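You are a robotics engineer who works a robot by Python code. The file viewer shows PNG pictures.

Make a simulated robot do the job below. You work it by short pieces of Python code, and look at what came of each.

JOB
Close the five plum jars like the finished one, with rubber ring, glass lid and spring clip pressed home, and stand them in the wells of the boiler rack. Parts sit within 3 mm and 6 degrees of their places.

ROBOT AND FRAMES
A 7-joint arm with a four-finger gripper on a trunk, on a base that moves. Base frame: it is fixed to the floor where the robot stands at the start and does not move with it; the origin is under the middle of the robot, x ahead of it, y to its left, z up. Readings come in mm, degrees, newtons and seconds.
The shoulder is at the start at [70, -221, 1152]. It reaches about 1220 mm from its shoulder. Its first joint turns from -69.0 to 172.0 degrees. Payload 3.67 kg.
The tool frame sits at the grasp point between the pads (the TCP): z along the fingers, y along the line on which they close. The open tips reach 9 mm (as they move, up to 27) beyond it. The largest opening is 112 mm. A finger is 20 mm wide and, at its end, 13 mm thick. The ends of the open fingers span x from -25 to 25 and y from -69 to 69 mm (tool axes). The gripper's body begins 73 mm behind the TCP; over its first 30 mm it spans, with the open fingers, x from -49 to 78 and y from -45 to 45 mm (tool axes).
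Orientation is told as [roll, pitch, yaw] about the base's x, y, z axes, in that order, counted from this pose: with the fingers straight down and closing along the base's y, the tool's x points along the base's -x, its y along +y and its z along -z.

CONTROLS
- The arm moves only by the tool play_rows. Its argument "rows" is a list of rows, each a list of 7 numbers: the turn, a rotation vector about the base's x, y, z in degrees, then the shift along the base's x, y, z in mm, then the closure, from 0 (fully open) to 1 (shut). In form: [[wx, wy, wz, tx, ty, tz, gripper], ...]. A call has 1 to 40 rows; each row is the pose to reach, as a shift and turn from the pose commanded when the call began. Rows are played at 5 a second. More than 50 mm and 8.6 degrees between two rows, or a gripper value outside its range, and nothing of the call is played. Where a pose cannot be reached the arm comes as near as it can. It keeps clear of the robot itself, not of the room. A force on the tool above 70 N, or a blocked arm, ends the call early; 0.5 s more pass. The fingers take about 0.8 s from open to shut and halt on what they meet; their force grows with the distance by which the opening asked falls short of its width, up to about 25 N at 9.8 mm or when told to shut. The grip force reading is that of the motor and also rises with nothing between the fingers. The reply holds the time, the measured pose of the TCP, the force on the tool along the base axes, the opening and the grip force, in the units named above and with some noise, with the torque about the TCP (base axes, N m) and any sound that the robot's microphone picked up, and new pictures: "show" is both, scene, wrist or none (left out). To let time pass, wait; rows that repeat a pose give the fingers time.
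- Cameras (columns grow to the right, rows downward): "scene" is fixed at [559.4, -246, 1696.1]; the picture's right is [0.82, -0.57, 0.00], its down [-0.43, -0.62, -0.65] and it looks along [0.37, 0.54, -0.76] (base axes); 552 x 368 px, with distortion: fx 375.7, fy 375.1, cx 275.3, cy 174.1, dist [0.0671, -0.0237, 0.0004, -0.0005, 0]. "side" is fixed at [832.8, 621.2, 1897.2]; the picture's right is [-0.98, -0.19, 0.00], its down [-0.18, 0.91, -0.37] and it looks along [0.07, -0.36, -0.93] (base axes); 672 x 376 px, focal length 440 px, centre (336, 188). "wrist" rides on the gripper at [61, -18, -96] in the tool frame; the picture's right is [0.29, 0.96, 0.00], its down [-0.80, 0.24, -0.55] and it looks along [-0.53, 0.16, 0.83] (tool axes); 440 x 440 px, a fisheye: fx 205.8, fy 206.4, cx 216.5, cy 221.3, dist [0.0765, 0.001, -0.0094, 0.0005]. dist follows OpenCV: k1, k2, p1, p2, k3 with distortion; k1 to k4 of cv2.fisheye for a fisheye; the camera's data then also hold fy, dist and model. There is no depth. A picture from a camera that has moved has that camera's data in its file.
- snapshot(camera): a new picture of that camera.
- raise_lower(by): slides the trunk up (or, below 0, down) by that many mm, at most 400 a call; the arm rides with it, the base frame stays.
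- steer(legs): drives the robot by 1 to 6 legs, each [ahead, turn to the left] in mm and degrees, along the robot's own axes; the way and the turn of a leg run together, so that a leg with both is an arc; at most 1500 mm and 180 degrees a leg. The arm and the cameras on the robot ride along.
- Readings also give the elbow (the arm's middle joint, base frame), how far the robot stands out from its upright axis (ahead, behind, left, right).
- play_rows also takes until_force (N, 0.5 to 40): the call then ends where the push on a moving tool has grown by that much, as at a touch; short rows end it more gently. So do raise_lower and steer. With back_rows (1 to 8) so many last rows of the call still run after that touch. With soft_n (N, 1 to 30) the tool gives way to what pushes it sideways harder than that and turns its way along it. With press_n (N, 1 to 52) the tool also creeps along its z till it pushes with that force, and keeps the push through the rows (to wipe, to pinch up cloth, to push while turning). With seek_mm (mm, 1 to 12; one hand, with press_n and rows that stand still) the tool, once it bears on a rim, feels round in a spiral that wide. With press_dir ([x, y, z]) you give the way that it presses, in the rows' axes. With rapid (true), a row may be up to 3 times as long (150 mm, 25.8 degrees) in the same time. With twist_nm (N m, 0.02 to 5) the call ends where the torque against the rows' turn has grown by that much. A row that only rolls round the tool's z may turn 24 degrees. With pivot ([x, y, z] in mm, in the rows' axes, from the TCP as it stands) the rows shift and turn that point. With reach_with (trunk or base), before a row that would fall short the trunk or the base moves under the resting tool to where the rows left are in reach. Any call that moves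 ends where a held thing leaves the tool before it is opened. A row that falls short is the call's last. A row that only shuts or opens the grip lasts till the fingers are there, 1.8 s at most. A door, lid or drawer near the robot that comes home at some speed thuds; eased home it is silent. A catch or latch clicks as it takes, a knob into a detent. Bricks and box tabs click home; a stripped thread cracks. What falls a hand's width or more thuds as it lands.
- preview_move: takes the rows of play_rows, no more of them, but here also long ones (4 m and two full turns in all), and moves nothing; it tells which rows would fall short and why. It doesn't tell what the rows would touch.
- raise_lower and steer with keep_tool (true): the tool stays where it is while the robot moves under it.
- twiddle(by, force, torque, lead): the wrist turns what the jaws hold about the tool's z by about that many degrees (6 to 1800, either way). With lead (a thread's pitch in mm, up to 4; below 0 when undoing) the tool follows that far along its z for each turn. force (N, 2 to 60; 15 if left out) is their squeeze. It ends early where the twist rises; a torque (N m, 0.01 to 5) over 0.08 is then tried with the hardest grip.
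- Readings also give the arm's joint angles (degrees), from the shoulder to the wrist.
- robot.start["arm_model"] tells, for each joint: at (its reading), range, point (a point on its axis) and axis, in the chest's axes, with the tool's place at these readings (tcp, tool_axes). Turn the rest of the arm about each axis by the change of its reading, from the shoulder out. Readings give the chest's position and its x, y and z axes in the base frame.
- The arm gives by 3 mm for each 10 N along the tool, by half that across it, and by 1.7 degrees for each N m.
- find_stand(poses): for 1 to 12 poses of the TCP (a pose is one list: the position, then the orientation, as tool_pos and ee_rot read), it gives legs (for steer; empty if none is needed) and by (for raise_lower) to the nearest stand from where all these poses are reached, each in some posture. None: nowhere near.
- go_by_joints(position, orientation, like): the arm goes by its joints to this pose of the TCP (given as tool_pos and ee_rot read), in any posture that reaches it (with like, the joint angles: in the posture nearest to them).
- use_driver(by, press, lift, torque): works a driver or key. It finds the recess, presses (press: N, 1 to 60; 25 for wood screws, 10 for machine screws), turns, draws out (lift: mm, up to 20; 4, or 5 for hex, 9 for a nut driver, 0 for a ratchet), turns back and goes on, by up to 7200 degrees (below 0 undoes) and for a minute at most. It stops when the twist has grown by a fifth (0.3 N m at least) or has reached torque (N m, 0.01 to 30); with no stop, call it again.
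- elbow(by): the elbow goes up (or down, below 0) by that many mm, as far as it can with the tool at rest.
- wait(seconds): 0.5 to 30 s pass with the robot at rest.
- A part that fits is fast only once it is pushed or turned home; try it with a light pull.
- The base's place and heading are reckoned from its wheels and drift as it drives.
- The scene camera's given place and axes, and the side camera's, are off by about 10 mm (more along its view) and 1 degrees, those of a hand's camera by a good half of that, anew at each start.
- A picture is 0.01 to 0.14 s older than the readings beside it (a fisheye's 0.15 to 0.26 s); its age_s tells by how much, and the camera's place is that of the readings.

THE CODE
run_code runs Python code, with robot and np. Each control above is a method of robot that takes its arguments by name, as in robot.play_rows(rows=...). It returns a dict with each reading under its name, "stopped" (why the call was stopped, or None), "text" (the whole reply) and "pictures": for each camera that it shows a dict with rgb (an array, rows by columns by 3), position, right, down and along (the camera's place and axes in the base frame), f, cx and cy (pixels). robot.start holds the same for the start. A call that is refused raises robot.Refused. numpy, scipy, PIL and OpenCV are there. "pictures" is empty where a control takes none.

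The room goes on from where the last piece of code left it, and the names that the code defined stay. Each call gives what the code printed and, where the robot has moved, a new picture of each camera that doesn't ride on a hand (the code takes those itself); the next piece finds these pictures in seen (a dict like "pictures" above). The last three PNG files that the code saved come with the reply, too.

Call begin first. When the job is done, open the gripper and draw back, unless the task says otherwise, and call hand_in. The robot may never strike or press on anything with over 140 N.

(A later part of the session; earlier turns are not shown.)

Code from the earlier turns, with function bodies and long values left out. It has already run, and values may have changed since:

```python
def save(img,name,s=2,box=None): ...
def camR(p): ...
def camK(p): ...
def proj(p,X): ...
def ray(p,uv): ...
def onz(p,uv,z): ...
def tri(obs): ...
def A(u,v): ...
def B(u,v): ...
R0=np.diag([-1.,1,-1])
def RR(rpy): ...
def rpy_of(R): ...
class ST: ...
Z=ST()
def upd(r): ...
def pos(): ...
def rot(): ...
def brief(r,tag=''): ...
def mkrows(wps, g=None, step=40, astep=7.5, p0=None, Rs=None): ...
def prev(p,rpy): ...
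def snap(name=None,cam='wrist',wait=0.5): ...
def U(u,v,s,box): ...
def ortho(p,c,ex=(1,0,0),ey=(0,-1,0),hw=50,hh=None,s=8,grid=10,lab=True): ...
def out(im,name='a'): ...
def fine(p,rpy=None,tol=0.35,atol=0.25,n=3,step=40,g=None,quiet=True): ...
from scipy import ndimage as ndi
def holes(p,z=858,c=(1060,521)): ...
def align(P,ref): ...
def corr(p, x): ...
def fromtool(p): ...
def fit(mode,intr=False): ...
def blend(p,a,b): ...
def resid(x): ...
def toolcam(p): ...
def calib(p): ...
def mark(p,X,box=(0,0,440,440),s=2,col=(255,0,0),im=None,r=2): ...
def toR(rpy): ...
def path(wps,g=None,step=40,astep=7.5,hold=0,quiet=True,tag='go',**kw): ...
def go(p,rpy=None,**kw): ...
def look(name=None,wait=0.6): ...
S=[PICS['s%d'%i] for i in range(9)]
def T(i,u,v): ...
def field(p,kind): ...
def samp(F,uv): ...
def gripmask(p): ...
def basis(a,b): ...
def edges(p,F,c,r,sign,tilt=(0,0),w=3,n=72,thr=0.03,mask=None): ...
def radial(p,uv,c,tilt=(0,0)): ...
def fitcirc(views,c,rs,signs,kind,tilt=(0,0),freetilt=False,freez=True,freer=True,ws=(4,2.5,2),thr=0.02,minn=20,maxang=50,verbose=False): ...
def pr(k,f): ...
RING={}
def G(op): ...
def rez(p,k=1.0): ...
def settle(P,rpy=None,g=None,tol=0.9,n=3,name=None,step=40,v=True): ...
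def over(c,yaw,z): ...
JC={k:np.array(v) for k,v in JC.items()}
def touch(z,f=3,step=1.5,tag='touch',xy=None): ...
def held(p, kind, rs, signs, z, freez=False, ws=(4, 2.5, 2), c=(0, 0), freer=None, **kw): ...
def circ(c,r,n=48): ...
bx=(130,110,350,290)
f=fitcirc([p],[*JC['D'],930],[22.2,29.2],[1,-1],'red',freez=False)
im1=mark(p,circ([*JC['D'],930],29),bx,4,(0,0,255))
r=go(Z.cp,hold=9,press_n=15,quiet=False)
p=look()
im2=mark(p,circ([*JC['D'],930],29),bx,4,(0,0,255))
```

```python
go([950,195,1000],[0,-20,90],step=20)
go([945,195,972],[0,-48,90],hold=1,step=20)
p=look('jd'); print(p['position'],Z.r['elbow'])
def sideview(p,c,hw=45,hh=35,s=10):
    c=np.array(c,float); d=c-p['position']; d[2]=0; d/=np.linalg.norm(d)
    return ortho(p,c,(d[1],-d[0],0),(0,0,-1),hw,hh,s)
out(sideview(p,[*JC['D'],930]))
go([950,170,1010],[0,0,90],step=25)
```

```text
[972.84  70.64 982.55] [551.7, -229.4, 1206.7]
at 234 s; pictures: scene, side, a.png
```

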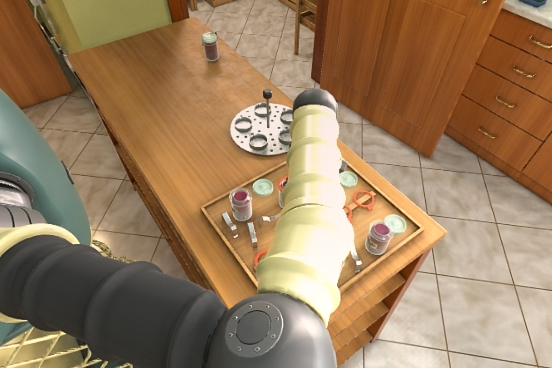

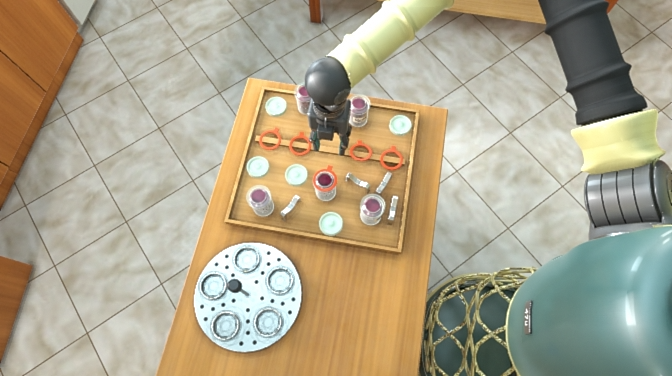

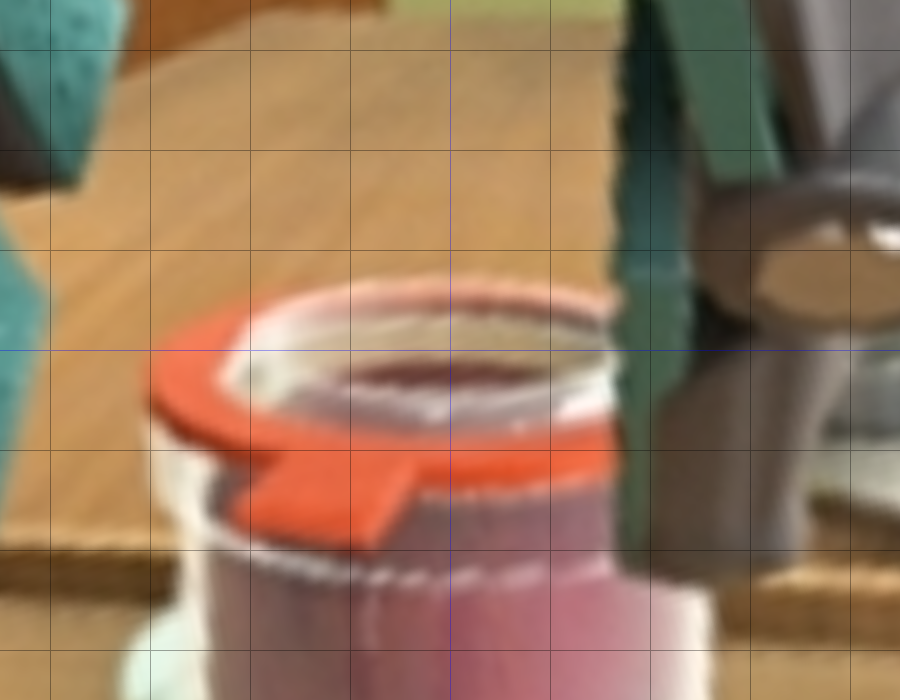

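```python
ZT=1000
def travel(xy,yaw,z=ZT,g=None,step=35):
    c=Z.cp.copy(); y0=rpy_of(Z.cR)[2]; wps=[]
    if c[2]<z-1: wps.append(([c[0],c[1],z],None))
    if abs(yaw-y0)>150: wps.append(([(c[0]+xy[0])/2,(c[1]+xy[1])/2,z],[0,0,(yaw+y0)/2]))
    wps.append(([xy[0],xy[1],z],[0,0,yaw]))
    if len(wps)>1 and c[2]<z-1:
        path(wps[:1],step=step); wps=wps[1:]
    for w in wps: r=path([w],g=g,step=step)
    return r
def pick_ring(k,op=66,yaw=90.5):
    c=RING[k]['c'].copy()
    travel(c[:2],yaw,g=G(op))
    p=settle([c[0],c[1],905],[0,0,yaw],n=2)
    f=fitcirc([p],c,[21.6,29.5],[1,-1],'red',freez=False); pr('ring',f)
    xy=(c[:2]+f['c'][:2])/2; assert np.linalg.norm(c[:2]-f['c'][:2])<3
    p=touch(875,3,xy=xy)
    assert p['hit'] and 878.5<p['z']<883.2, 'touch height'
    f,t=held(p,'red',[22.2,29.4],[1,-1],21.5); pr('rel',f)
    d=(Z.cR@R0)@np.r_[f['c'][:2],0]
    go(Z.cp+[np.clip(d[0],-2,2)*.7,np.clip(d[1],-2,2)*.7,1.0],hold=1)
    go(Z.cp,g=G(51),hold=4,quiet=False)
    go(Z.cp+[0,0,25],step=6,hold=1)
    p=look(); f,t=held(p,'red',[22.2,29.4],[1,-1],22.5); pr('held',f); print('open',Z.r['opening'],Z.r['grip_force'])
    assert 55<Z.r['opening']<59
    return p,f
def place_ring(j,f,yaw=90.5):
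    travel(JC[j],yaw,z=985,step=30)
    off=(RR([0,0,yaw])@R0)@np.r_[f['c'][:2],0]; xy=JC[j]-off[:2]*0.7
    settle([*xy,972],[0,0,yaw],n=1,v=False)
    p=settle([*xy,963],[0,0,yaw],step=5)
    p=touch(946,2,step=1)
    return p
def finish_ring(j,yaw=90.5):
    go(Z.cp+[0,0,0.6],hold=1)
    go(Z.cp,g=G(68),hold=3)
    go([*JC[j],967],step=8,hold=1)
    p=look(); f=fitcirc([p],[*JC[j],929.5],[22.2,29.2],[1,-1],'red',freez=False); pr('ring on '+j,f)
    im1=mark(p,circ([*JC[j],929.5],29),bx,4,(0,0,255))
    p=settle([*JC[j],964],[0,0,yaw],g=G(48),step=5,n=2)
    p=touch(949,3,step=1)
    r=go(Z.cp,hold=7,press_n=12,quiet=False)
    go([*JC[j],980],step=8,hold=1)
    return im1
p,f=pick_ring(4); im0=mark(p,np.zeros((1,3)),bx,4)
p=place_ring('B',f); out(np.hstack([im0,mark(p,circ([*JC['B'],933],20.5),bx,4,(0,0,255))]))
```

```text
settle [1040.87  129.71  905.  ] [[-1.3, -0.2, -8.9], [-0.2, -1.1, 1.2]] [-0.   0.   0.1]
ring {'c': array([1041.29,  130.12,  858.82]), 'tilt': array([0., 0.]), 'r': array([21.49, 29.63]), 'nv': 1, 'n': 140, 'res': 0.27}
touch hit z 880.9 xy [1042.39  130.09] F [0.2, 0.6, 1.8] [-0.3, 0.63, 1.3] T [-0.01, -0.01, -0.02] open 65.6 {} stopped in row 20: the force on the tool changed by as much 
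rel {'c': array([ -0.62,   0.66, -21.5 ]), 'tilt': array([0., 0.]), 'r': array([21.27, 29.33]), 'nv': 1, 'n': 138, 'res': 0.32}
go t 245.8 p [1041.7, 129.7, 884.0] r [0.0, 0.0, 90.6] F [0.2, -0.8, 7.4] T [-0.04, 0.04, 0.02] open 50.8 gf 0.1  {'mean force': [0.36, -0.38, 5.7], "joints allow a turn about the tool's z of": [320.0, -120.0]}
held {'c': array([  2.61,  -5.65, -22.5 ]), 'tilt': array([0., 0.]), 'r': array([24.22, 29.89]), 'nv': 1, 'n': 23, 'res': 0.68}
open 50.8 0.1
Traceback (most recent call last):
  File "code35", line 46, in <module>
    p,f=pick_ring(4); im0=mark(p,np.zeros((1,3)),bx,4)
        ~~~~~~~~~^^^
  File "code35", line 26, in pick_ring
    assert 55<Z.r['opening']<59
           ^^^^^^^^^^^^^^^^^^^^
AssertionError
at 248 s; pictures: scene, side
```

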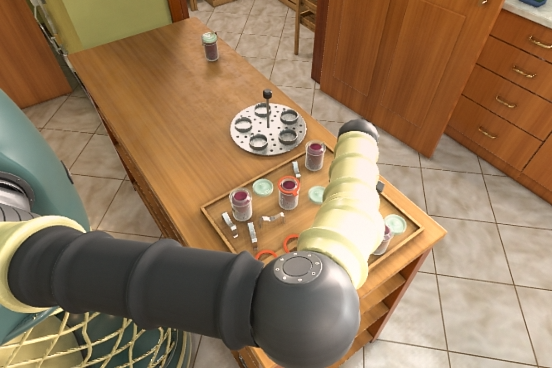

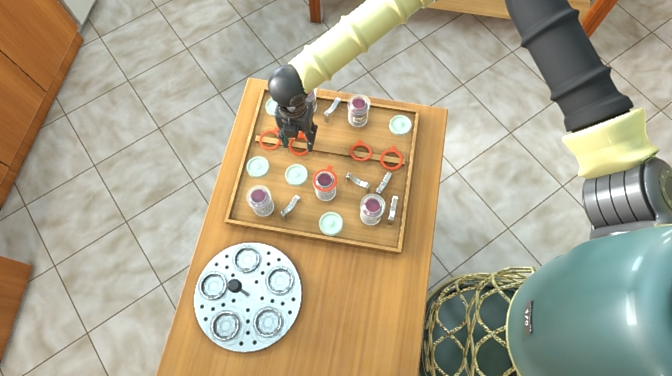

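```python
p=settle([1041,129.7,910],[0,0,90.5],g=G(66))
f=fitcirc([p],RING[4]['c'],[21.6,29.5],[1,-1],'red',freez=False,freetilt=True); pr('ring',f)
save(p,'a',5,bx)
```

```text
settle [1041.   129.7  910. ] [[1.1, -0.2, -0.6], [-0.1, 0.5, 0.3]] [0.1 0.1 0.1]
ring {'c': array([1041.6 ,  129.33,  858.82]), 'tilt': array([-1.47,  0.42]), 'r': array([21.62, 29.69]), 'nv': 1, 'n': 140, 'res': 0.23}
at 250 s; pictures: scene, side, a.png
```

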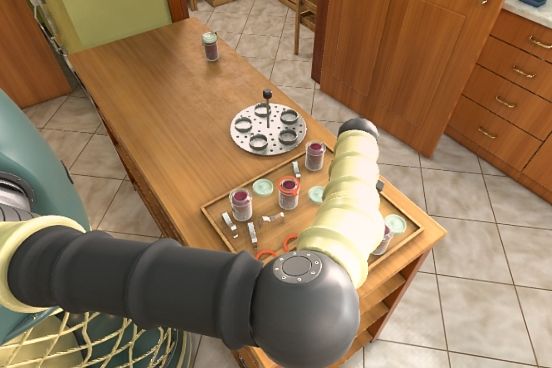

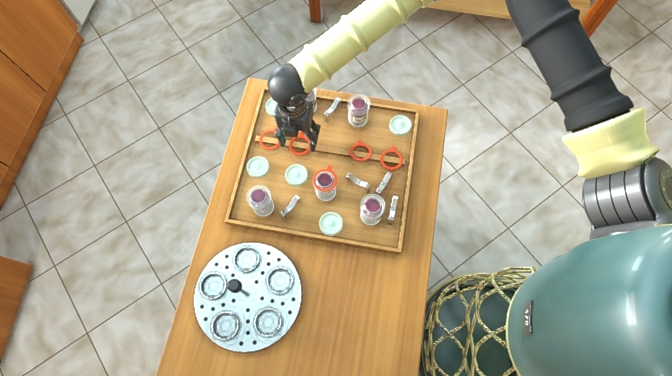

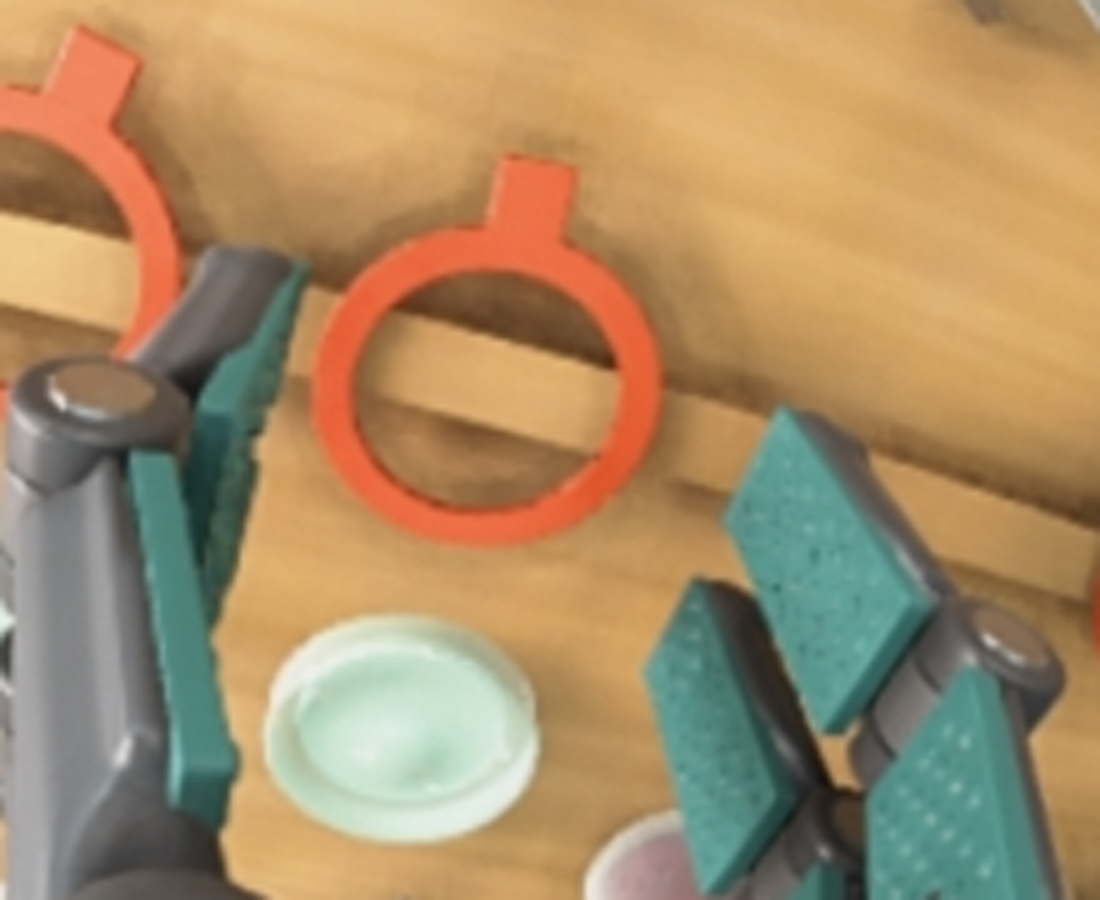

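```python
def grab_ring(k,xy):
    p=touch(874,3,xy=xy)
    assert p['hit'] and 878<p['z']<883.2, 'touch height'
    f,t=held(p,'red',[22.2,29.4],[1,-1],21.5); pr('rel',f)
    go(Z.cp+[0,0,-0.3],hold=1)
    go(Z.cp,g=G(51),hold=4,quiet=False)
    go(Z.cp+[0,0,25],step=5,hold=1)
    p=look(); rez(p); f,t=held(p,'red',[22.2,29.4],[1,-1],22.5); pr('held',f); print('open',Z.r['opening'],Z.r['grip_force'])
    save(p,'a',4,bx)
    assert 55<Z.r['opening']<59
    return p,f
def pick_ring(k,op=66,yaw=90.5):
    c=RING[k]['c'].copy()
    travel(c[:2],yaw,g=G(op)); rez(look())
    p=settle([c[0],c[1],905],[0,0,yaw],n=2)
    f=fitcirc([p],c,[21.6,29.5],[1,-1],'red',freez=False); pr('ring',f)
    xy=(c[:2]+f['c'][:2])/2; assert np.linalg.norm(c[:2]-f['c'][:2])<3
    return grab_ring(k,xy)
p,f=grab_ring(4,[1041.3,129.5])
```

```text
touch hit z 881.6 xy [1041.2  130.4] F [0.2, 0.0, 1.8] [-0.44, 0.37, 1.37] T [-0.04, 0.02, -0.02] open 66.0 {} stopped in row 23: the force on the tool changed by as much 
rel {'c': array([ -1.  ,  -0.54, -21.5 ]), 'tilt': array([0., 0.]), 'r': array([21.32, 29.33]), 'nv': 1, 'n': 141, 'res': 0.32}
go t 258.2 p [1041.6, 130.5, 884.4] r [-0.2, 0.2, 90.5] F [-2.5, -1.9, 10.1] T [-0.07, 0.04, -0.02] open 52.0 gf 3.0  {'mean force': [-1.58, -1.0, 7.41], "joints allow a turn about the tool's z of": [320.0, -120.0]}
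go t 259.2 p [1042.1, 130.3, 887.1] r [-0.2, 0.0, 90.6] F [-0.1, 0.0, -0.6] T [0.0, 0.01, 0.03] open 50.8 gf 0.1 STOP:stopped in row 3: the held thing left the tool; the commanded pose is now the measured one {"joints allow a turn about the tool's z of": [320.0, -120.0], 'stopped in row 3': 'the held thing left the tool; the commanded pose is now the measured one'}
held {'c': array([ -3.26,  -1.91, -22.5 ]), 'tilt': array([0., 0.]), 'r': array([20.78, 28.26]), 'nv': 1, 'n': 110, 'res': 0.22}
open 50.8 0.0
Traceback (most recent call last):
  File "code37", line 20, in <module>
    p,f=grab_ring(4,[1041.3,129.5])
        ~~~~~~~~~^^^^^^^^^^^^^^^^^^
  File "code37", line 11, in grab_ring
    assert 55<Z.r['opening']<59
           ^^^^^^^^^^^^^^^^^^^^
AssertionError
at 260 s; pictures: scene, side, a.png
```

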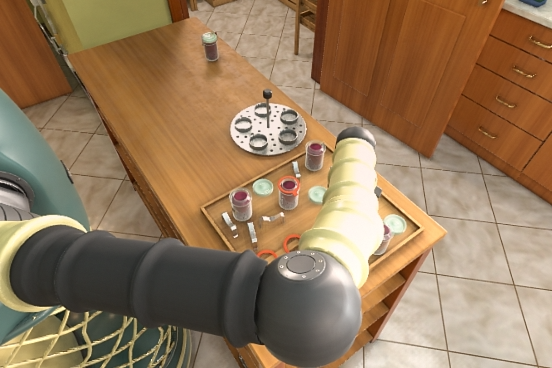

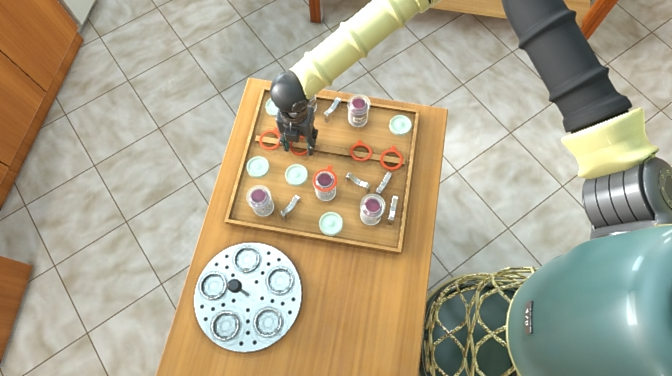

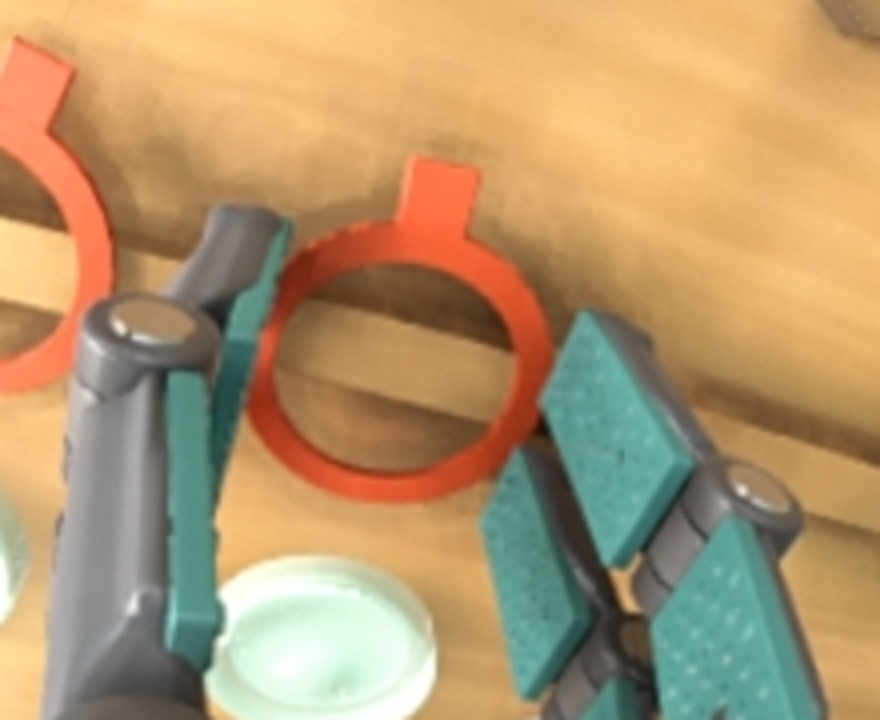

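```python
def tabangle(p,c,tilt=(0,0)):
    F=field(p,'red'); ex,ey,_=basis(*tilt); ph=np.radians(np.arange(0,360,.5)); v=np.zeros(len(ph))
    for r in (33,35,37):
        v+=samp(F,proj(p,c+r*(np.cos(ph)[:,None]*ex+np.sin(ph)[:,None]*ey)))/3
    k=ndi.uniform_filter1d(v,36,mode='wrap').argmax(); idx=(k+np.arange(-40,41))%len(ph)
    w=np.clip(v[idx]-(v[idx].max()+np.median(v))/2,0,None)>0
    a=(k+np.arange(-40,41)[w].mean())*.5; return (a+180)%360-180, w.sum()*.5
travel([1041,130],10,z=985,g=G(82)); rez(look())
p=settle([1055,126,925],[0,0,10],n=2)
f=fitcirc([p],RING[4]['c'],[21.6,29.5],[1,-1],'red',freez=False); pr('ring',f)
print(tabangle(p,f['c']))
for k in (1,2,5): print(k,[tabangle(q,RING[k]['c'],RING[k]['tilt']) for q in (S[0],S[1],S[4],S[7]) if np.linalg.norm(q['position'][:2]-RING[k]['c'][:2])<140])
save(p,'a',2); out(ortho(p,f['c'],hw=60,s=6),'b')
```

```text
settle [1055.  126.  925.] [[0.6, 0.2, 0.9], [0.6, 0.2, 0.9]] [-0.2 -0.   0.1]
ring {'c': array([1041.35,  129.98,  858.82]), 'tilt': array([0., 0.]), 'r': array([21.56, 29.68]), 'nv': 1, 'n': 140, 'res': 0.17}
(np.float64(-84.0), np.float64(19.5))
1 [(np.float64(-89.75), np.float64(20.0)), (np.float64(-90.0), np.float64(20.5))]
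2 [(np.float64(-75.25), np.float64(20.0)), (np.float64(-75.75), np.float64(21.0))]
5 [(np.float64(-106.0), np.float64(20.5)), (np.float64(-105.75), np.float64(21.0))]
at 267 s; pictures: scene, side, a.png, b.png
```

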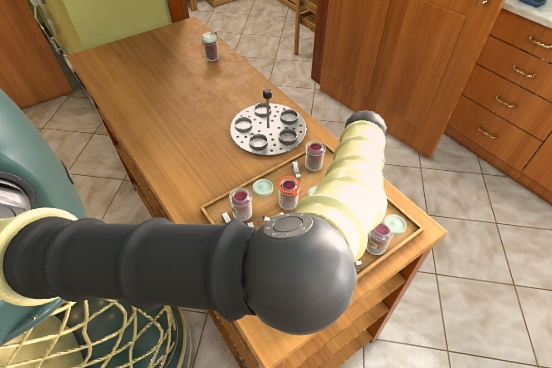

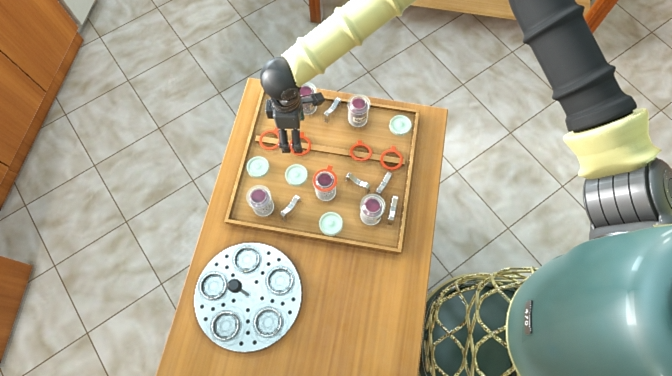

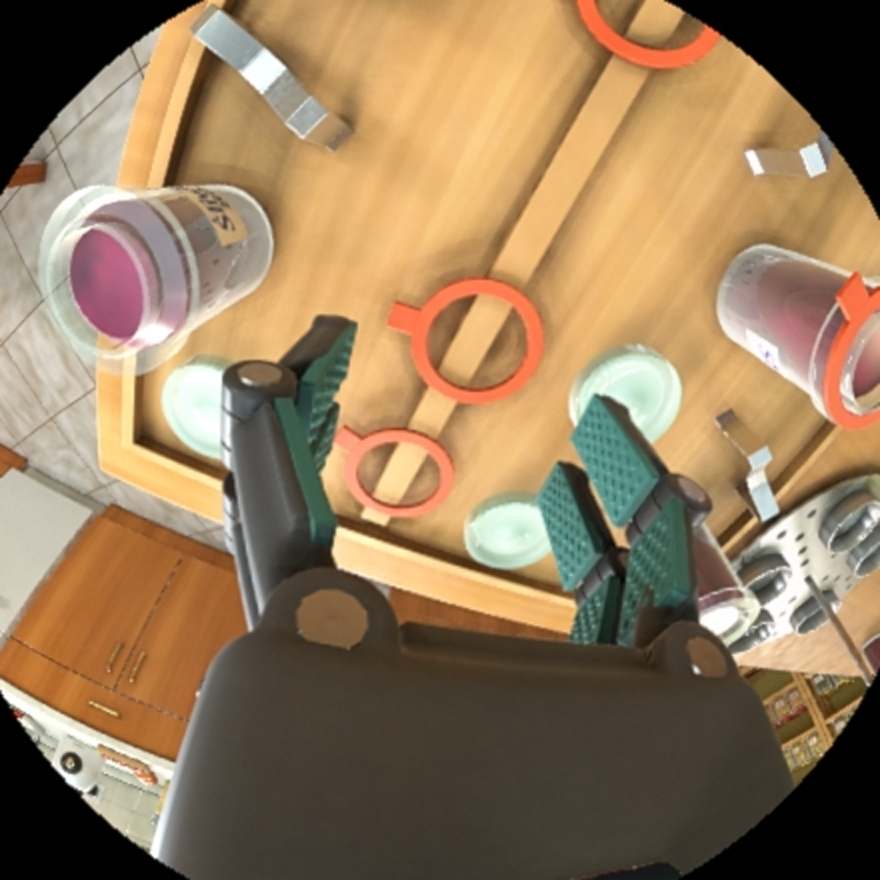

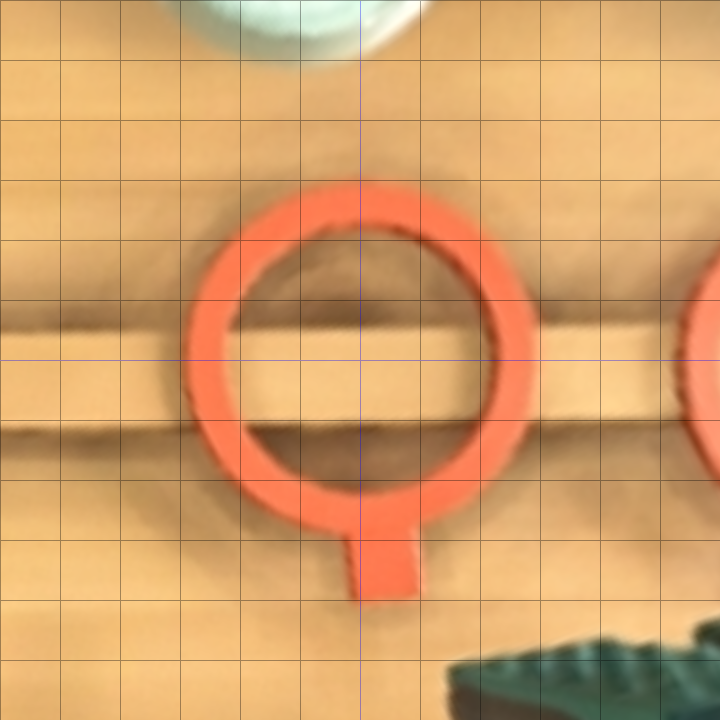

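```python
def tcp_for(c,yaw,xt,yt):
    return np.array(c[:2])-(RR([0,0,yaw])@np.array([xt,yt,0]))[:2]
def grab_ring(c,ta,z=877.2,op=78):
    yaw=ta+90; xy=tcp_for(c,yaw,15,5.5)
    p=settle([*xy,895],[0,0,yaw],g=G(op),step=15,n=3)
    p=touch(z,3,step=2); assert not p['hit']
    p=settle([*xy,z],[0,0,yaw],step=3,n=2)
    f,t=held(p,'red',[21.5,29.4],[1,-1],18,c=(-15,5.5)); pr('rel',f)
    go(Z.cp,g=G(64),hold=4,quiet=False)
    go(Z.cp+[0,0,25],step=5,hold=1)
    p=look(); rez(p); f,t=held(p,'red',[21.5,29.4],[1,-1],18,c=(-15,5.5)); pr('held',f); print('open',Z.r['opening'],Z.r['grip_force'])
    pr('held tilt',held(p,'red',[21.5,29.4],[1,-1],18,c=(-15,5.5),freetilt=True)[0])
    save(p,'a',4,(110,80,350,280))
    assert 66<Z.r['opening']<72
    return p,f
p,f=grab_ring([1041.3,129.8],-84)
```

```text
settle [1056.79  125.9   895.  ] [[-0.7, 1.5, -1.8], [0.3, -0.6, -0.1]] [-0.1  0.1 -0.2]
touch NO HIT z 879.7 xy [1056.77  125.47] F [0.4, -0.9, 0.9] [0.48, -0.44, -0.18] T [-0.01, 0.02, 0.0] open 77.4 {'mean force': [0.13, 0.13, -0.3]} 
settle [1056.79  125.9   877.2 ] [[-0.6, -0.4, 2.0], [0.1, -1.4, -1.1]] [-0.1  0.3  0.3]
rel {'c': array([-14.75,   7.14, -18.  ]), 'tilt': array([0., 0.]), 'r': array([21.85, 29.94]), 'nv': 1, 'n': 134, 'res': 0.18}
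go t 276.4 p [1058.1, 124.8, 876.8] r [0.0, 0.3, 6.3] F [-0.2, 0.7, 1.6] T [0.03, 0.0, -0.01] open 68.8 gf 11.0  {'mean force': [-0.11, 0.17, 0.71], "joints allow a turn about the tool's z of": [230.0, -200.0]}
held {'c': array([-15.2 ,   5.39, -18.  ]), 'tilt': array([0., 0.]), 'r': array([22.06, 29.42]), 'nv': 1, 'n': 131, 'res': 0.21}
open 68.8 10.5
held tilt {'c': array([-15.3 ,   5.57, -18.  ]), 'tilt': array([-1.69, -0.62]), 'r': array([22.13, 29.42]), 'nv': 1, 'n': 131, 'res': 0.16}
at 278 s; pictures: scene, side, a.png
```

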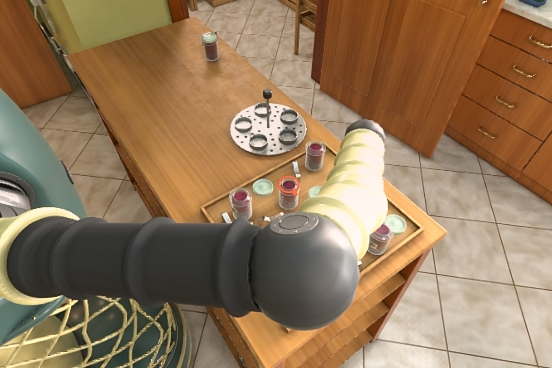

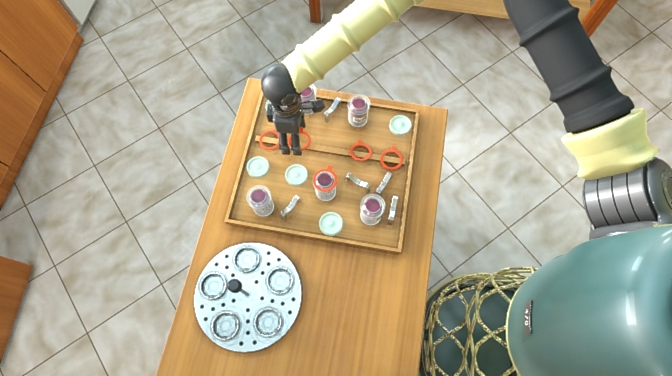

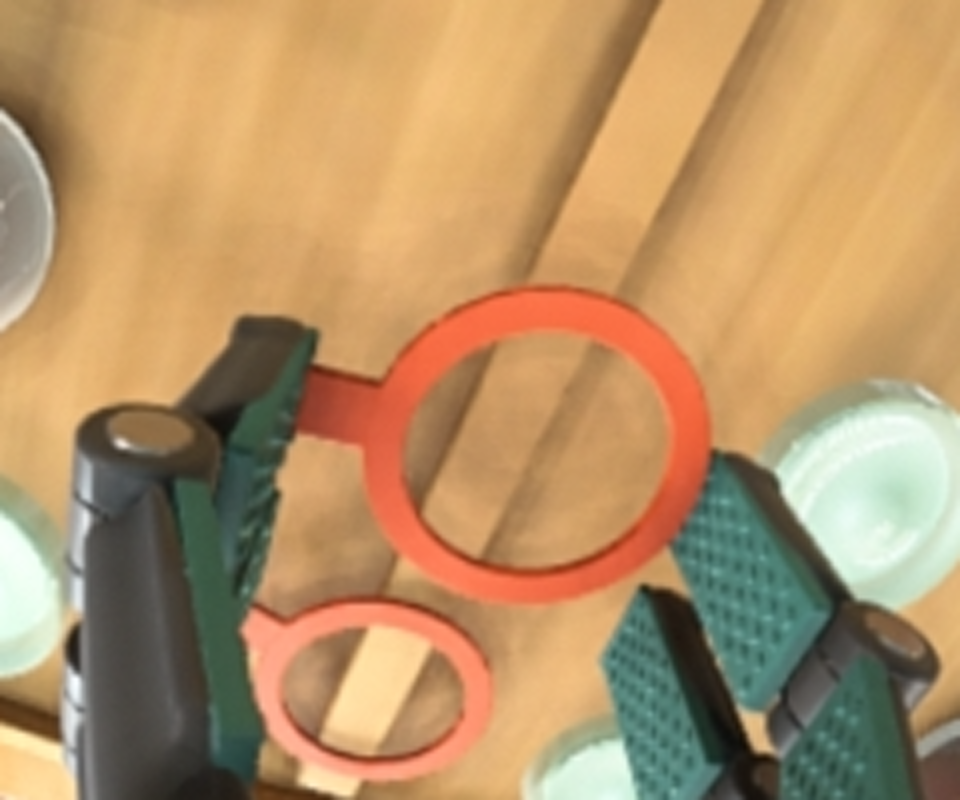

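```python
bx=(110,80,350,280)
def place_ring(j,f,yaw=0):
    xy=tcp_for(JC[j],yaw,-f['c'][0],f['c'][1])
    travel(xy,yaw,z=985,step=30)
    settle([*xy,968],[0,0,yaw],n=1,v=False)
    p=settle([*xy,958],[0,0,yaw],step=5,tol=0.8,n=4)
    d=fitcirc([p],[*JC[j],928],[16.2],[-1],'red',freez=False,ws=(2.5,2)); pr('disc',d)
    p=touch(942,2,step=1)
    d=fitcirc([p],[*JC[j],928],[16.2],[-1],'red',freez=False,ws=(2.5,2)); pr('disc',d)
    g=fitcirc([p],[*JC[j],p['z']-18],[22,29.4],[1,-1],'red',freez=False,ws=(2.5,2),freetilt=False); pr('ring',g)
    save(p,'a',4,bx)
    return p
p=place_ring('B',f)
```

```text
settle [1064.9     1.31  958.  ] [[1.1, -0.7, 0.4], [0.1, -1.5, 1.2], [0.2, -0.9, -1.7], [0.1, 1.1, 0.6]] [ 0.1 -0.3 -0. ]
disc {'c': array([1049.43,    7.2 ,  928.  ]), 'tilt': array([0., 0.]), 'r': array([15.9]), 'nv': 1, 'n': 72, 'res': 0.38}
touch hit z 945.6 xy [1064.49    2.31] F [0.3, 0.0, 0.4] [0.15, -0.42, 0.97] T [-0.02, -0.02, 0.0] open 68.8 {} stopped in row 13: the force on the tool changed by as much 
disc {'c': array([1049.78,    6.34,  928.  ]), 'tilt': array([0., 0.]), 'r': array([16.09]), 'nv': 1, 'n': 72, 'res': 0.4}
ring {'c': array([1049.64,    7.85,  927.56]), 'tilt': array([0., 0.]), 'r': array([22.52, 29.31]), 'nv': 1, 'n': 131, 'res': 0.19}
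at 291 s; pictures: scene, side, a.png
```

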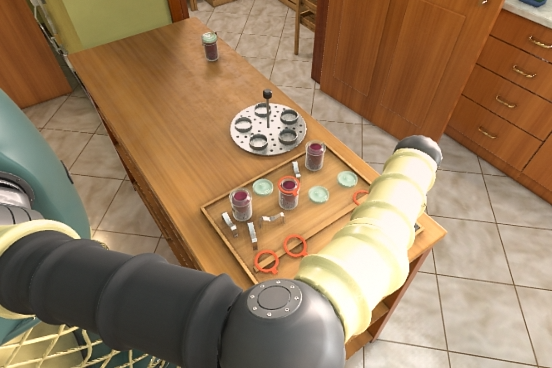

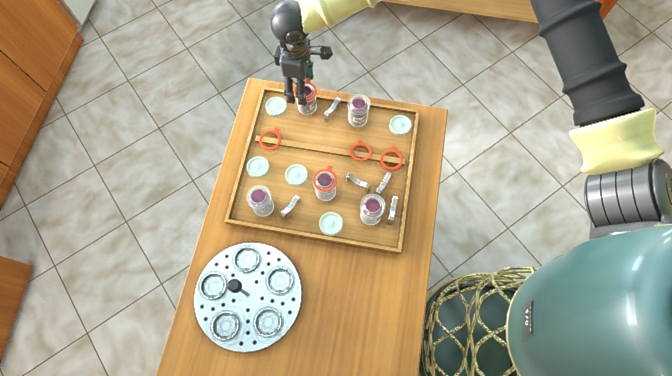

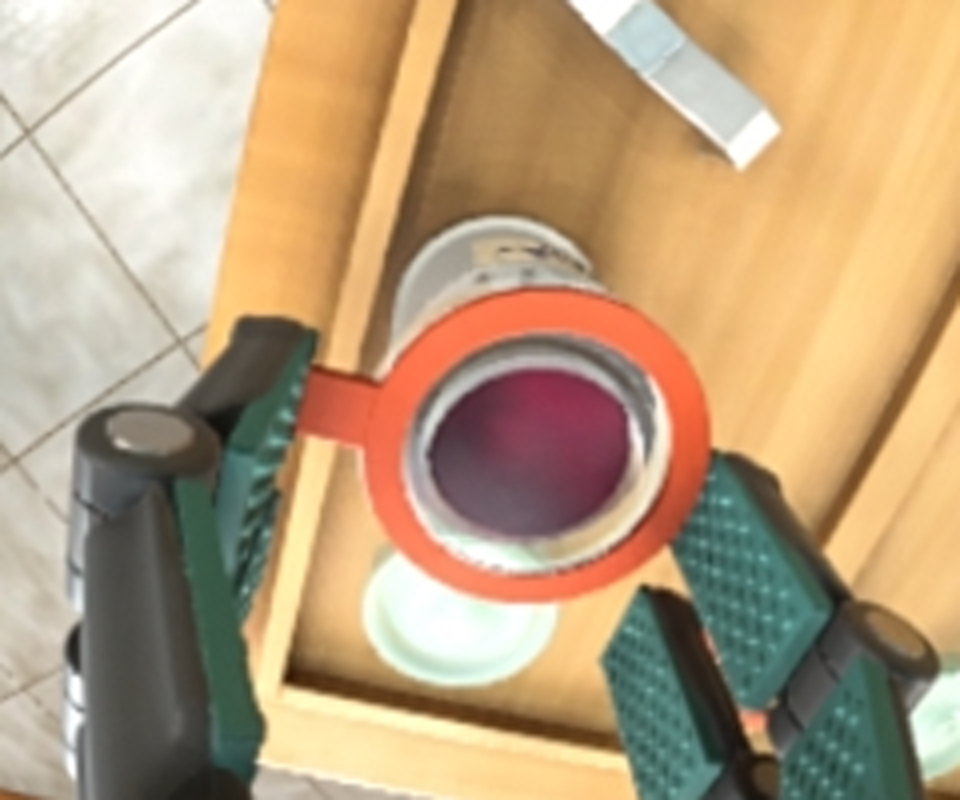

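```python
def press(n,rows=7,tag='press',**kw):
    R_=Z.cR.copy(); xy=Z.cp[:2].copy()
    r=upd(robot.play_rows(rows=[[0,0,0,0,0,0,Z.g]]*rows,press_n=n,**kw)); brief(r,tag)
    Z.cp=np.r_[xy,pos()[2]-0.3*max(r['contact_force'][2],0)]; return r
def finish_ring(j,yaw=0):
    go(Z.cp+[0,0,0.5],hold=1)
    go(Z.cp,g=G(82),hold=3)
    go(Z.cp+[0,0,22],step=8); go([*JC[j],968],hold=1)
    p=look(); rez(p); f=fitcirc([p],[*JC[j],929],[22.2,29.2],[1,-1],'red',freez=False); pr('ring on '+j,f); print('tab',tabangle(p,f['c']))
    im1=mark(p,circ([*JC[j],929],29),bx,3,(0,0,255))
    assert np.linalg.norm(f['c'][:2]-JC[j])<3
    p=settle([*JC[j],964],[0,0,yaw],g=G(47),step=5,n=2)
    p=touch(949,3,step=1)
    press(12)
    go([*JC[j],985],step=8,hold=1); print('rez',rez(look()))
    return im1
im=finish_ring('B'); out(im,'b')
def see_ring(k,ta):
    c=RING[k]['c']; yaw=ta+90; xy=tcp_for(c,yaw,15,5.5)
    travel(xy,yaw,z=985,g=G(78)); rez(look())
    p=settle([*xy,925],[0,0,yaw],n=1)
    f=fitcirc([p],c,[21.6,29.5],[1,-1],'red',freez=False); pr('ring',f); ta,w=tabangle(p,f['c']); print(ta,w)
    assert np.linalg.norm(f['c']-c)<3 and 15<w<25
    return (f['c']+c)/2,ta
c,ta=see_ring(5,-106)
p,f=grab_ring(c,ta,z=876.6)
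```

```text
ring on B {'c': array([1048.36,    7.73,  929.  ]), 'tilt': array([0., 0.]), 'r': array([22.52, 29.29]), 'nv': 1, 'n': 140, 'res': 0.25}
tab (np.float64(-91.0), np.float64(19.5))
settle [1049.7    6.7  964. ] [[1.1, 0.9, -1.0], [1.1, -0.7, -0.3]] [-0.1  0.  -0.1]
touch hit z 955.6 xy [1051.02    6.8 ] F [0.8, -1.0, 0.7] [0.01, -0.05, 0.42] T [-0.06, 0.01, 0.03] open 47.4 {} stopped in row 12: the force on the tool changed by as much 
press t 303.1 p [1052.3, 7.9, 955.0] r [-0.1, -0.1, 0.1] F [-1.5, -0.3, 11.4] T [0.04, 0.09, 0.0] open 47.6 gf 0.9  {'mean force': [-0.45, -1.1, 10.88], "joints allow a turn about the tool's z of": [240.0, -200.0]}
rez (array([ 0.7 ,  0.69, -1.87]), array([-0.02, -0.12,  0.03]))
settle [1135.73  119.64  925.  ] [[1.0, -1.4, 2.0]] [-0.1 -0.1 -0.2]
ring {'c': array([1122.73,  129.12,  858.1 ]), 'tilt': array([0., 0.]), 'r': array([21.64, 29.6 ]), 'nv': 1, 'n': 141, 'res': 0.19}
-105.5 20.5
settle [1135.76  119.78  895.  ] [[-2.4, -1.6, -1.3], [0.6, -0.5, -1.0], [-0.0, 0.2, 0.5]] [0.2 0.2 0.2]
touch hit z 876.9 xy [1137.34  120.08] F [-0.2, -0.4, -0.1] [-0.34, 0.29, 0.14] T [0.03, -0.02, -0.01] open 78.3 {'mean force': [-0.7, -0.64, 1.45]} stopped in row 12: the force on the tool changed by as much 
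Traceback (most recent call last):
  File "code41", line 27, in <module>
    p,f=grab_ring(c,ta,z=876.6)
        ~~~~~~~~~^^^^^^^^^^^^^^
  File "code39", line 7, in grab_ring
    p=touch(z,3,step=2); assert not p['hit']
                                ^^^^^^^^^^^^
AssertionError
at 317 s; pictures: scene, side, b.png
```

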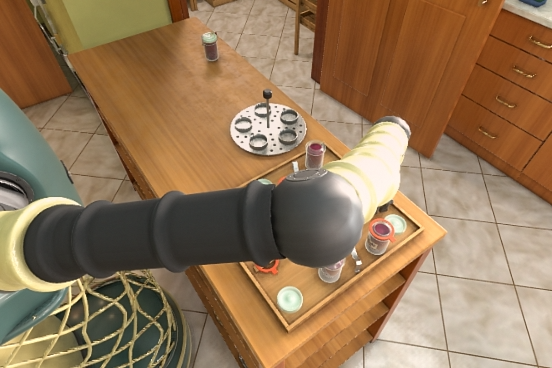

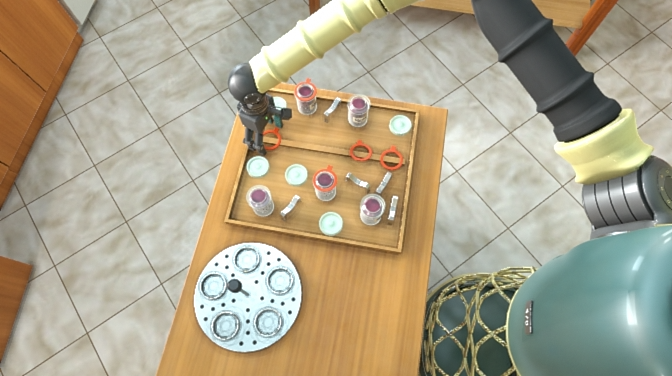

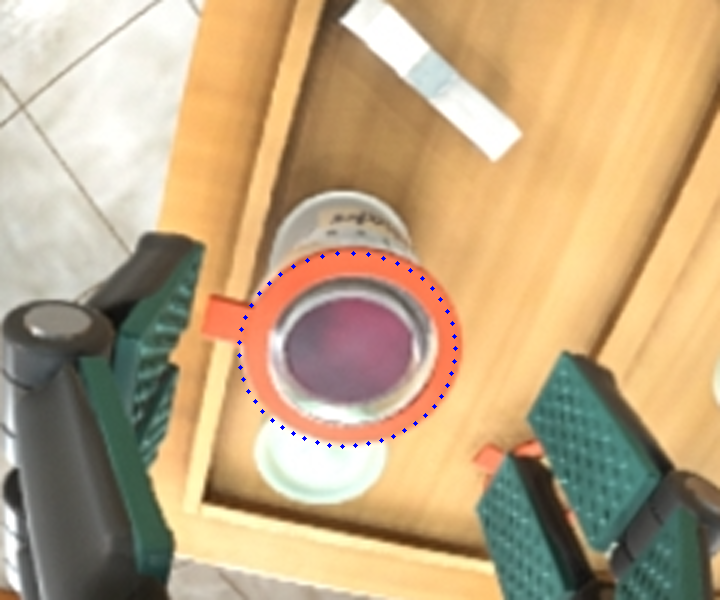

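```python
def grab_ring(c,ta,z=877.2,op=78,xt=15):
    yaw=ta+90; xy=tcp_for(c,yaw,xt,5.5)
    p=settle([*xy,895],[0,0,yaw],g=G(op),step=15,n=3)
    p=touch(z,3,step=2); assert not p['hit']
    p=settle([*xy,z],[0,0,yaw],step=3,n=2)
    f,t=held(p,'red',[21.5,29.4],[1,-1],18,c=(-xt,5.5)); pr('rel',f)
    go(Z.cp,g=G(64),hold=4,quiet=False)
    go(Z.cp+[0,0,25],step=5,hold=1)
    p=look(); rez(p); f,t=held(p,'red',[21.5,29.4],[1,-1],18,c=(-xt,5.5)); pr('held',f); print('open',Z.r['opening'],Z.r['grip_force'])
    pr('held tilt',held(p,'red',[21.5,29.4],[1,-1],18,c=(-xt,5.5),freetilt=True)[0])
    save(p,'a',4,bx)
    assert 66<Z.r['opening']<72
    return p,f
go(Z.cp+[0,0,25],step=8,hold=1); rez(look())
p,f=grab_ring(c,ta,z=876.6,xt=-15)
```

```text
settle [1106.85  127.8   895.  ] [[1.3, 1.1, 0.8], [0.1, -0.0, -0.4], [0.6, -1.0, 0.6]] [-0.1 -0.2  0.2]
touch NO HIT z 877.4 xy [1106.49  126.38] F [0.6, 0.0, -0.1] [0.06, -0.05, 0.18] T [0.01, 0.0, 0.02] open 78.3 {'mean force': [-0.06, 0.3, 0.01]} 
settle [1106.85  127.8   876.6 ] [[-1.6, -0.4, 0.1], [-0.5, 0.3, -0.1]] [ 0.3  0.2 -0.3]
rel {'c': array([ 16.49,   5.6 , -18.  ]), 'tilt': array([0., 0.]), 'r': array([21.83, 30.14]), 'nv': 1, 'n': 128, 'res': 0.15}
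go t 329.6 p [1106.7, 127.9, 876.3] r [-0.1, 0.3, -15.8] F [1.2, 0.0, 0.9] T [-0.02, 0.02, -0.01] open 69.0 gf 9.7  {'mean force': [0.06, -0.56, 0.95], "joints allow a turn about the tool's z of": [210.0, -220.0]}
held {'c': array([ 16.13,   5.54, -18.  ]), 'tilt': array([0., 0.]), 'r': array([22.24, 29.81]), 'nv': 1, 'n': 121, 'res': 0.28}
open 69.0 10.0
held tilt {'c': array([ 16.04,   5.61, -18.  ]), 'tilt': array([-1.42,  0.41]), 'r': array([22.38, 29.87]), 'nv': 1, 'n': 120, 'res': 0.18}
at 332 s; pictures: scene, side, a.png
```

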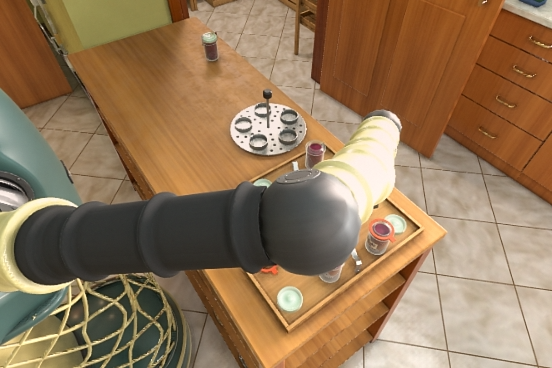

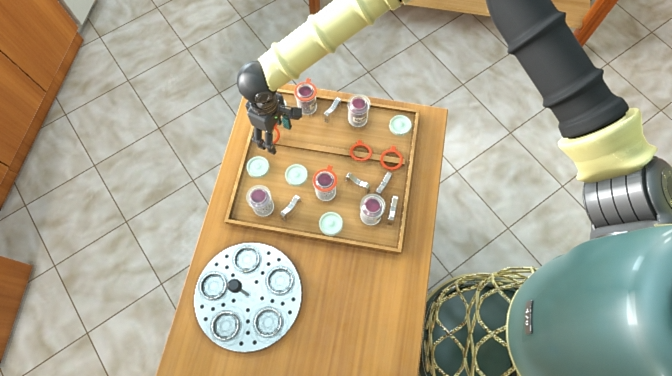

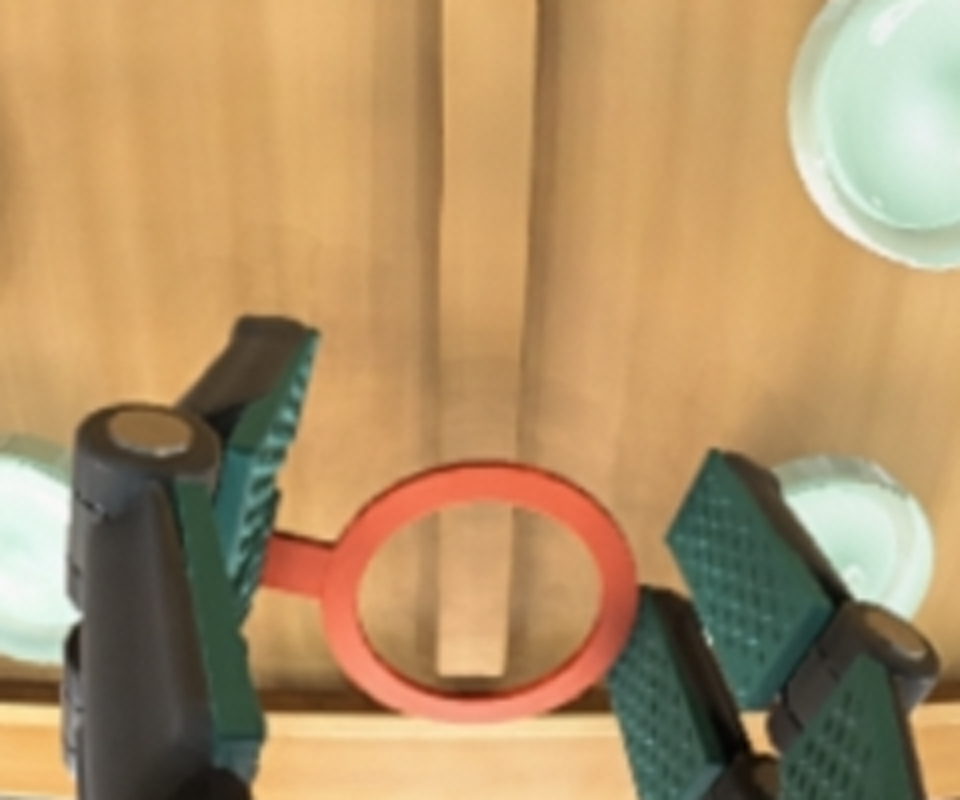

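```python
f['c'][:2]=[15.4,5.3]
p=place_ring('C',f)
if p['hit'] and p['z']<948.5:
    out(finish_ring('C'),'b')
```

```text
settle [1078.7  305.9  958. ] [[-0.3, -1.1, -0.9], [0.2, 1.0, 0.7], [-0.3, -1.1, 0.2], [-0.3, 0.3, -0.7]] [-0.1  0.3 -0. ]
disc {'c': array([1091.54,  311.23,  928.  ]), 'tilt': array([0., 0.]), 'r': array([16.08]), 'nv': 1, 'n': 53, 'res': 0.26}
touch hit z 950.3 xy [1078.81  305.06] F [0.3, -0.2, 2.4] [0.1, -0.3, 0.96] T [0.02, -0.04, -0.02] open 69.0 {} stopped in row 10: the force on the tool changed by as much 
disc {'c': array([1093.52,  312.02,  928.  ]), 'tilt': array([0., 0.]), 'r': array([14.94]), 'nv': 1, 'n': 72, 'res': 0.53}
ring {'c': array([1095.26,  310.62,  932.3 ]), 'tilt': array([0., 0.]), 'r': array([22.16, 29.91]), 'nv': 1, 'n': 131, 'res': 0.24}
at 345 s; pictures: scene, side, a.png
```

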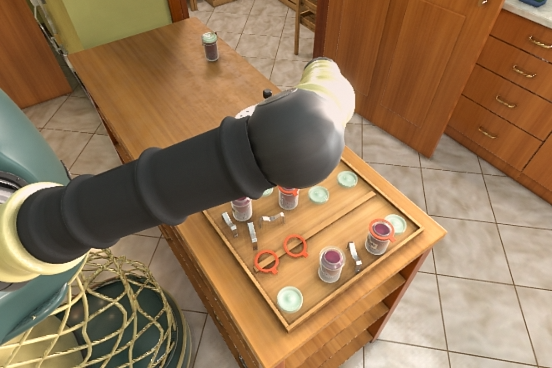

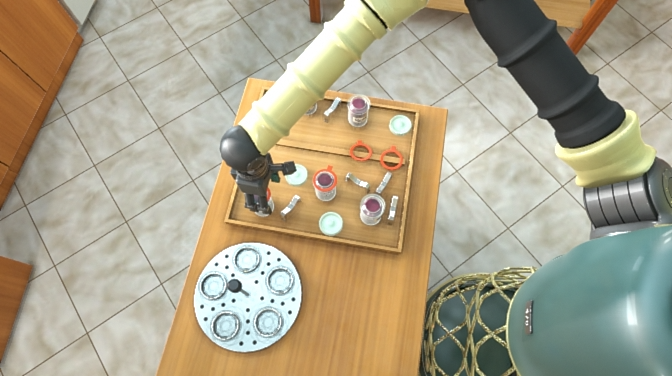

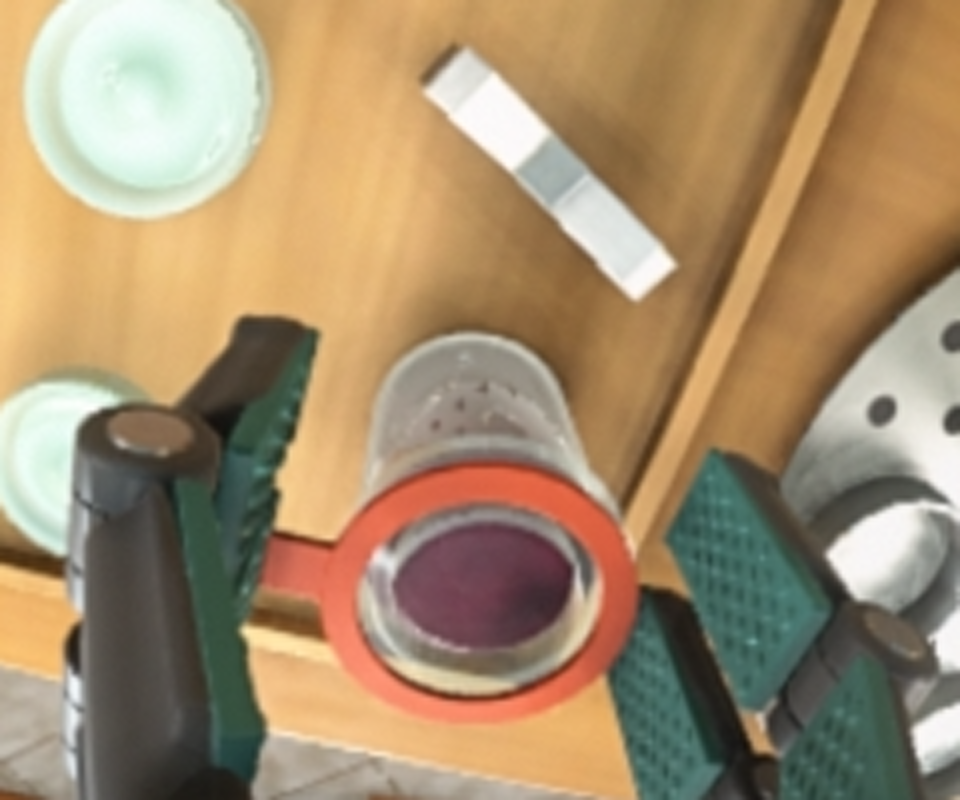

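```python
xy=Z.cp[:2]+[-0.6,1.5]
go(Z.cp+[0,0,4],hold=1); go([*xy,Z.cp[2]],hold=1)
p=touch(941,2,step=1)
g=fitcirc([p],[*JC['C'],p['z']-16.5],[22,29.4],[1,-1],'red',freez=False,ws=(2.5,2)); pr('ring',g)
save(p,'a',4,bx)
```

```text
touch hit z 948.4 xy [1078.87  307.43] F [-0.3, 0.1, -0.2] [-0.06, -0.26, 0.16] T [0.04, 0.0, 0.0] open 69.0 {} stopped in row 10: the force on the tool changed by as much 
ring {'c': array([1094.41,  312.55,  931.9 ]), 'tilt': array([0., 0.]), 'r': array([21.98, 29.66]), 'nv': 1, 'n': 132, 'res': 0.26}
at 349 s; pictures: scene, side, a.png
```

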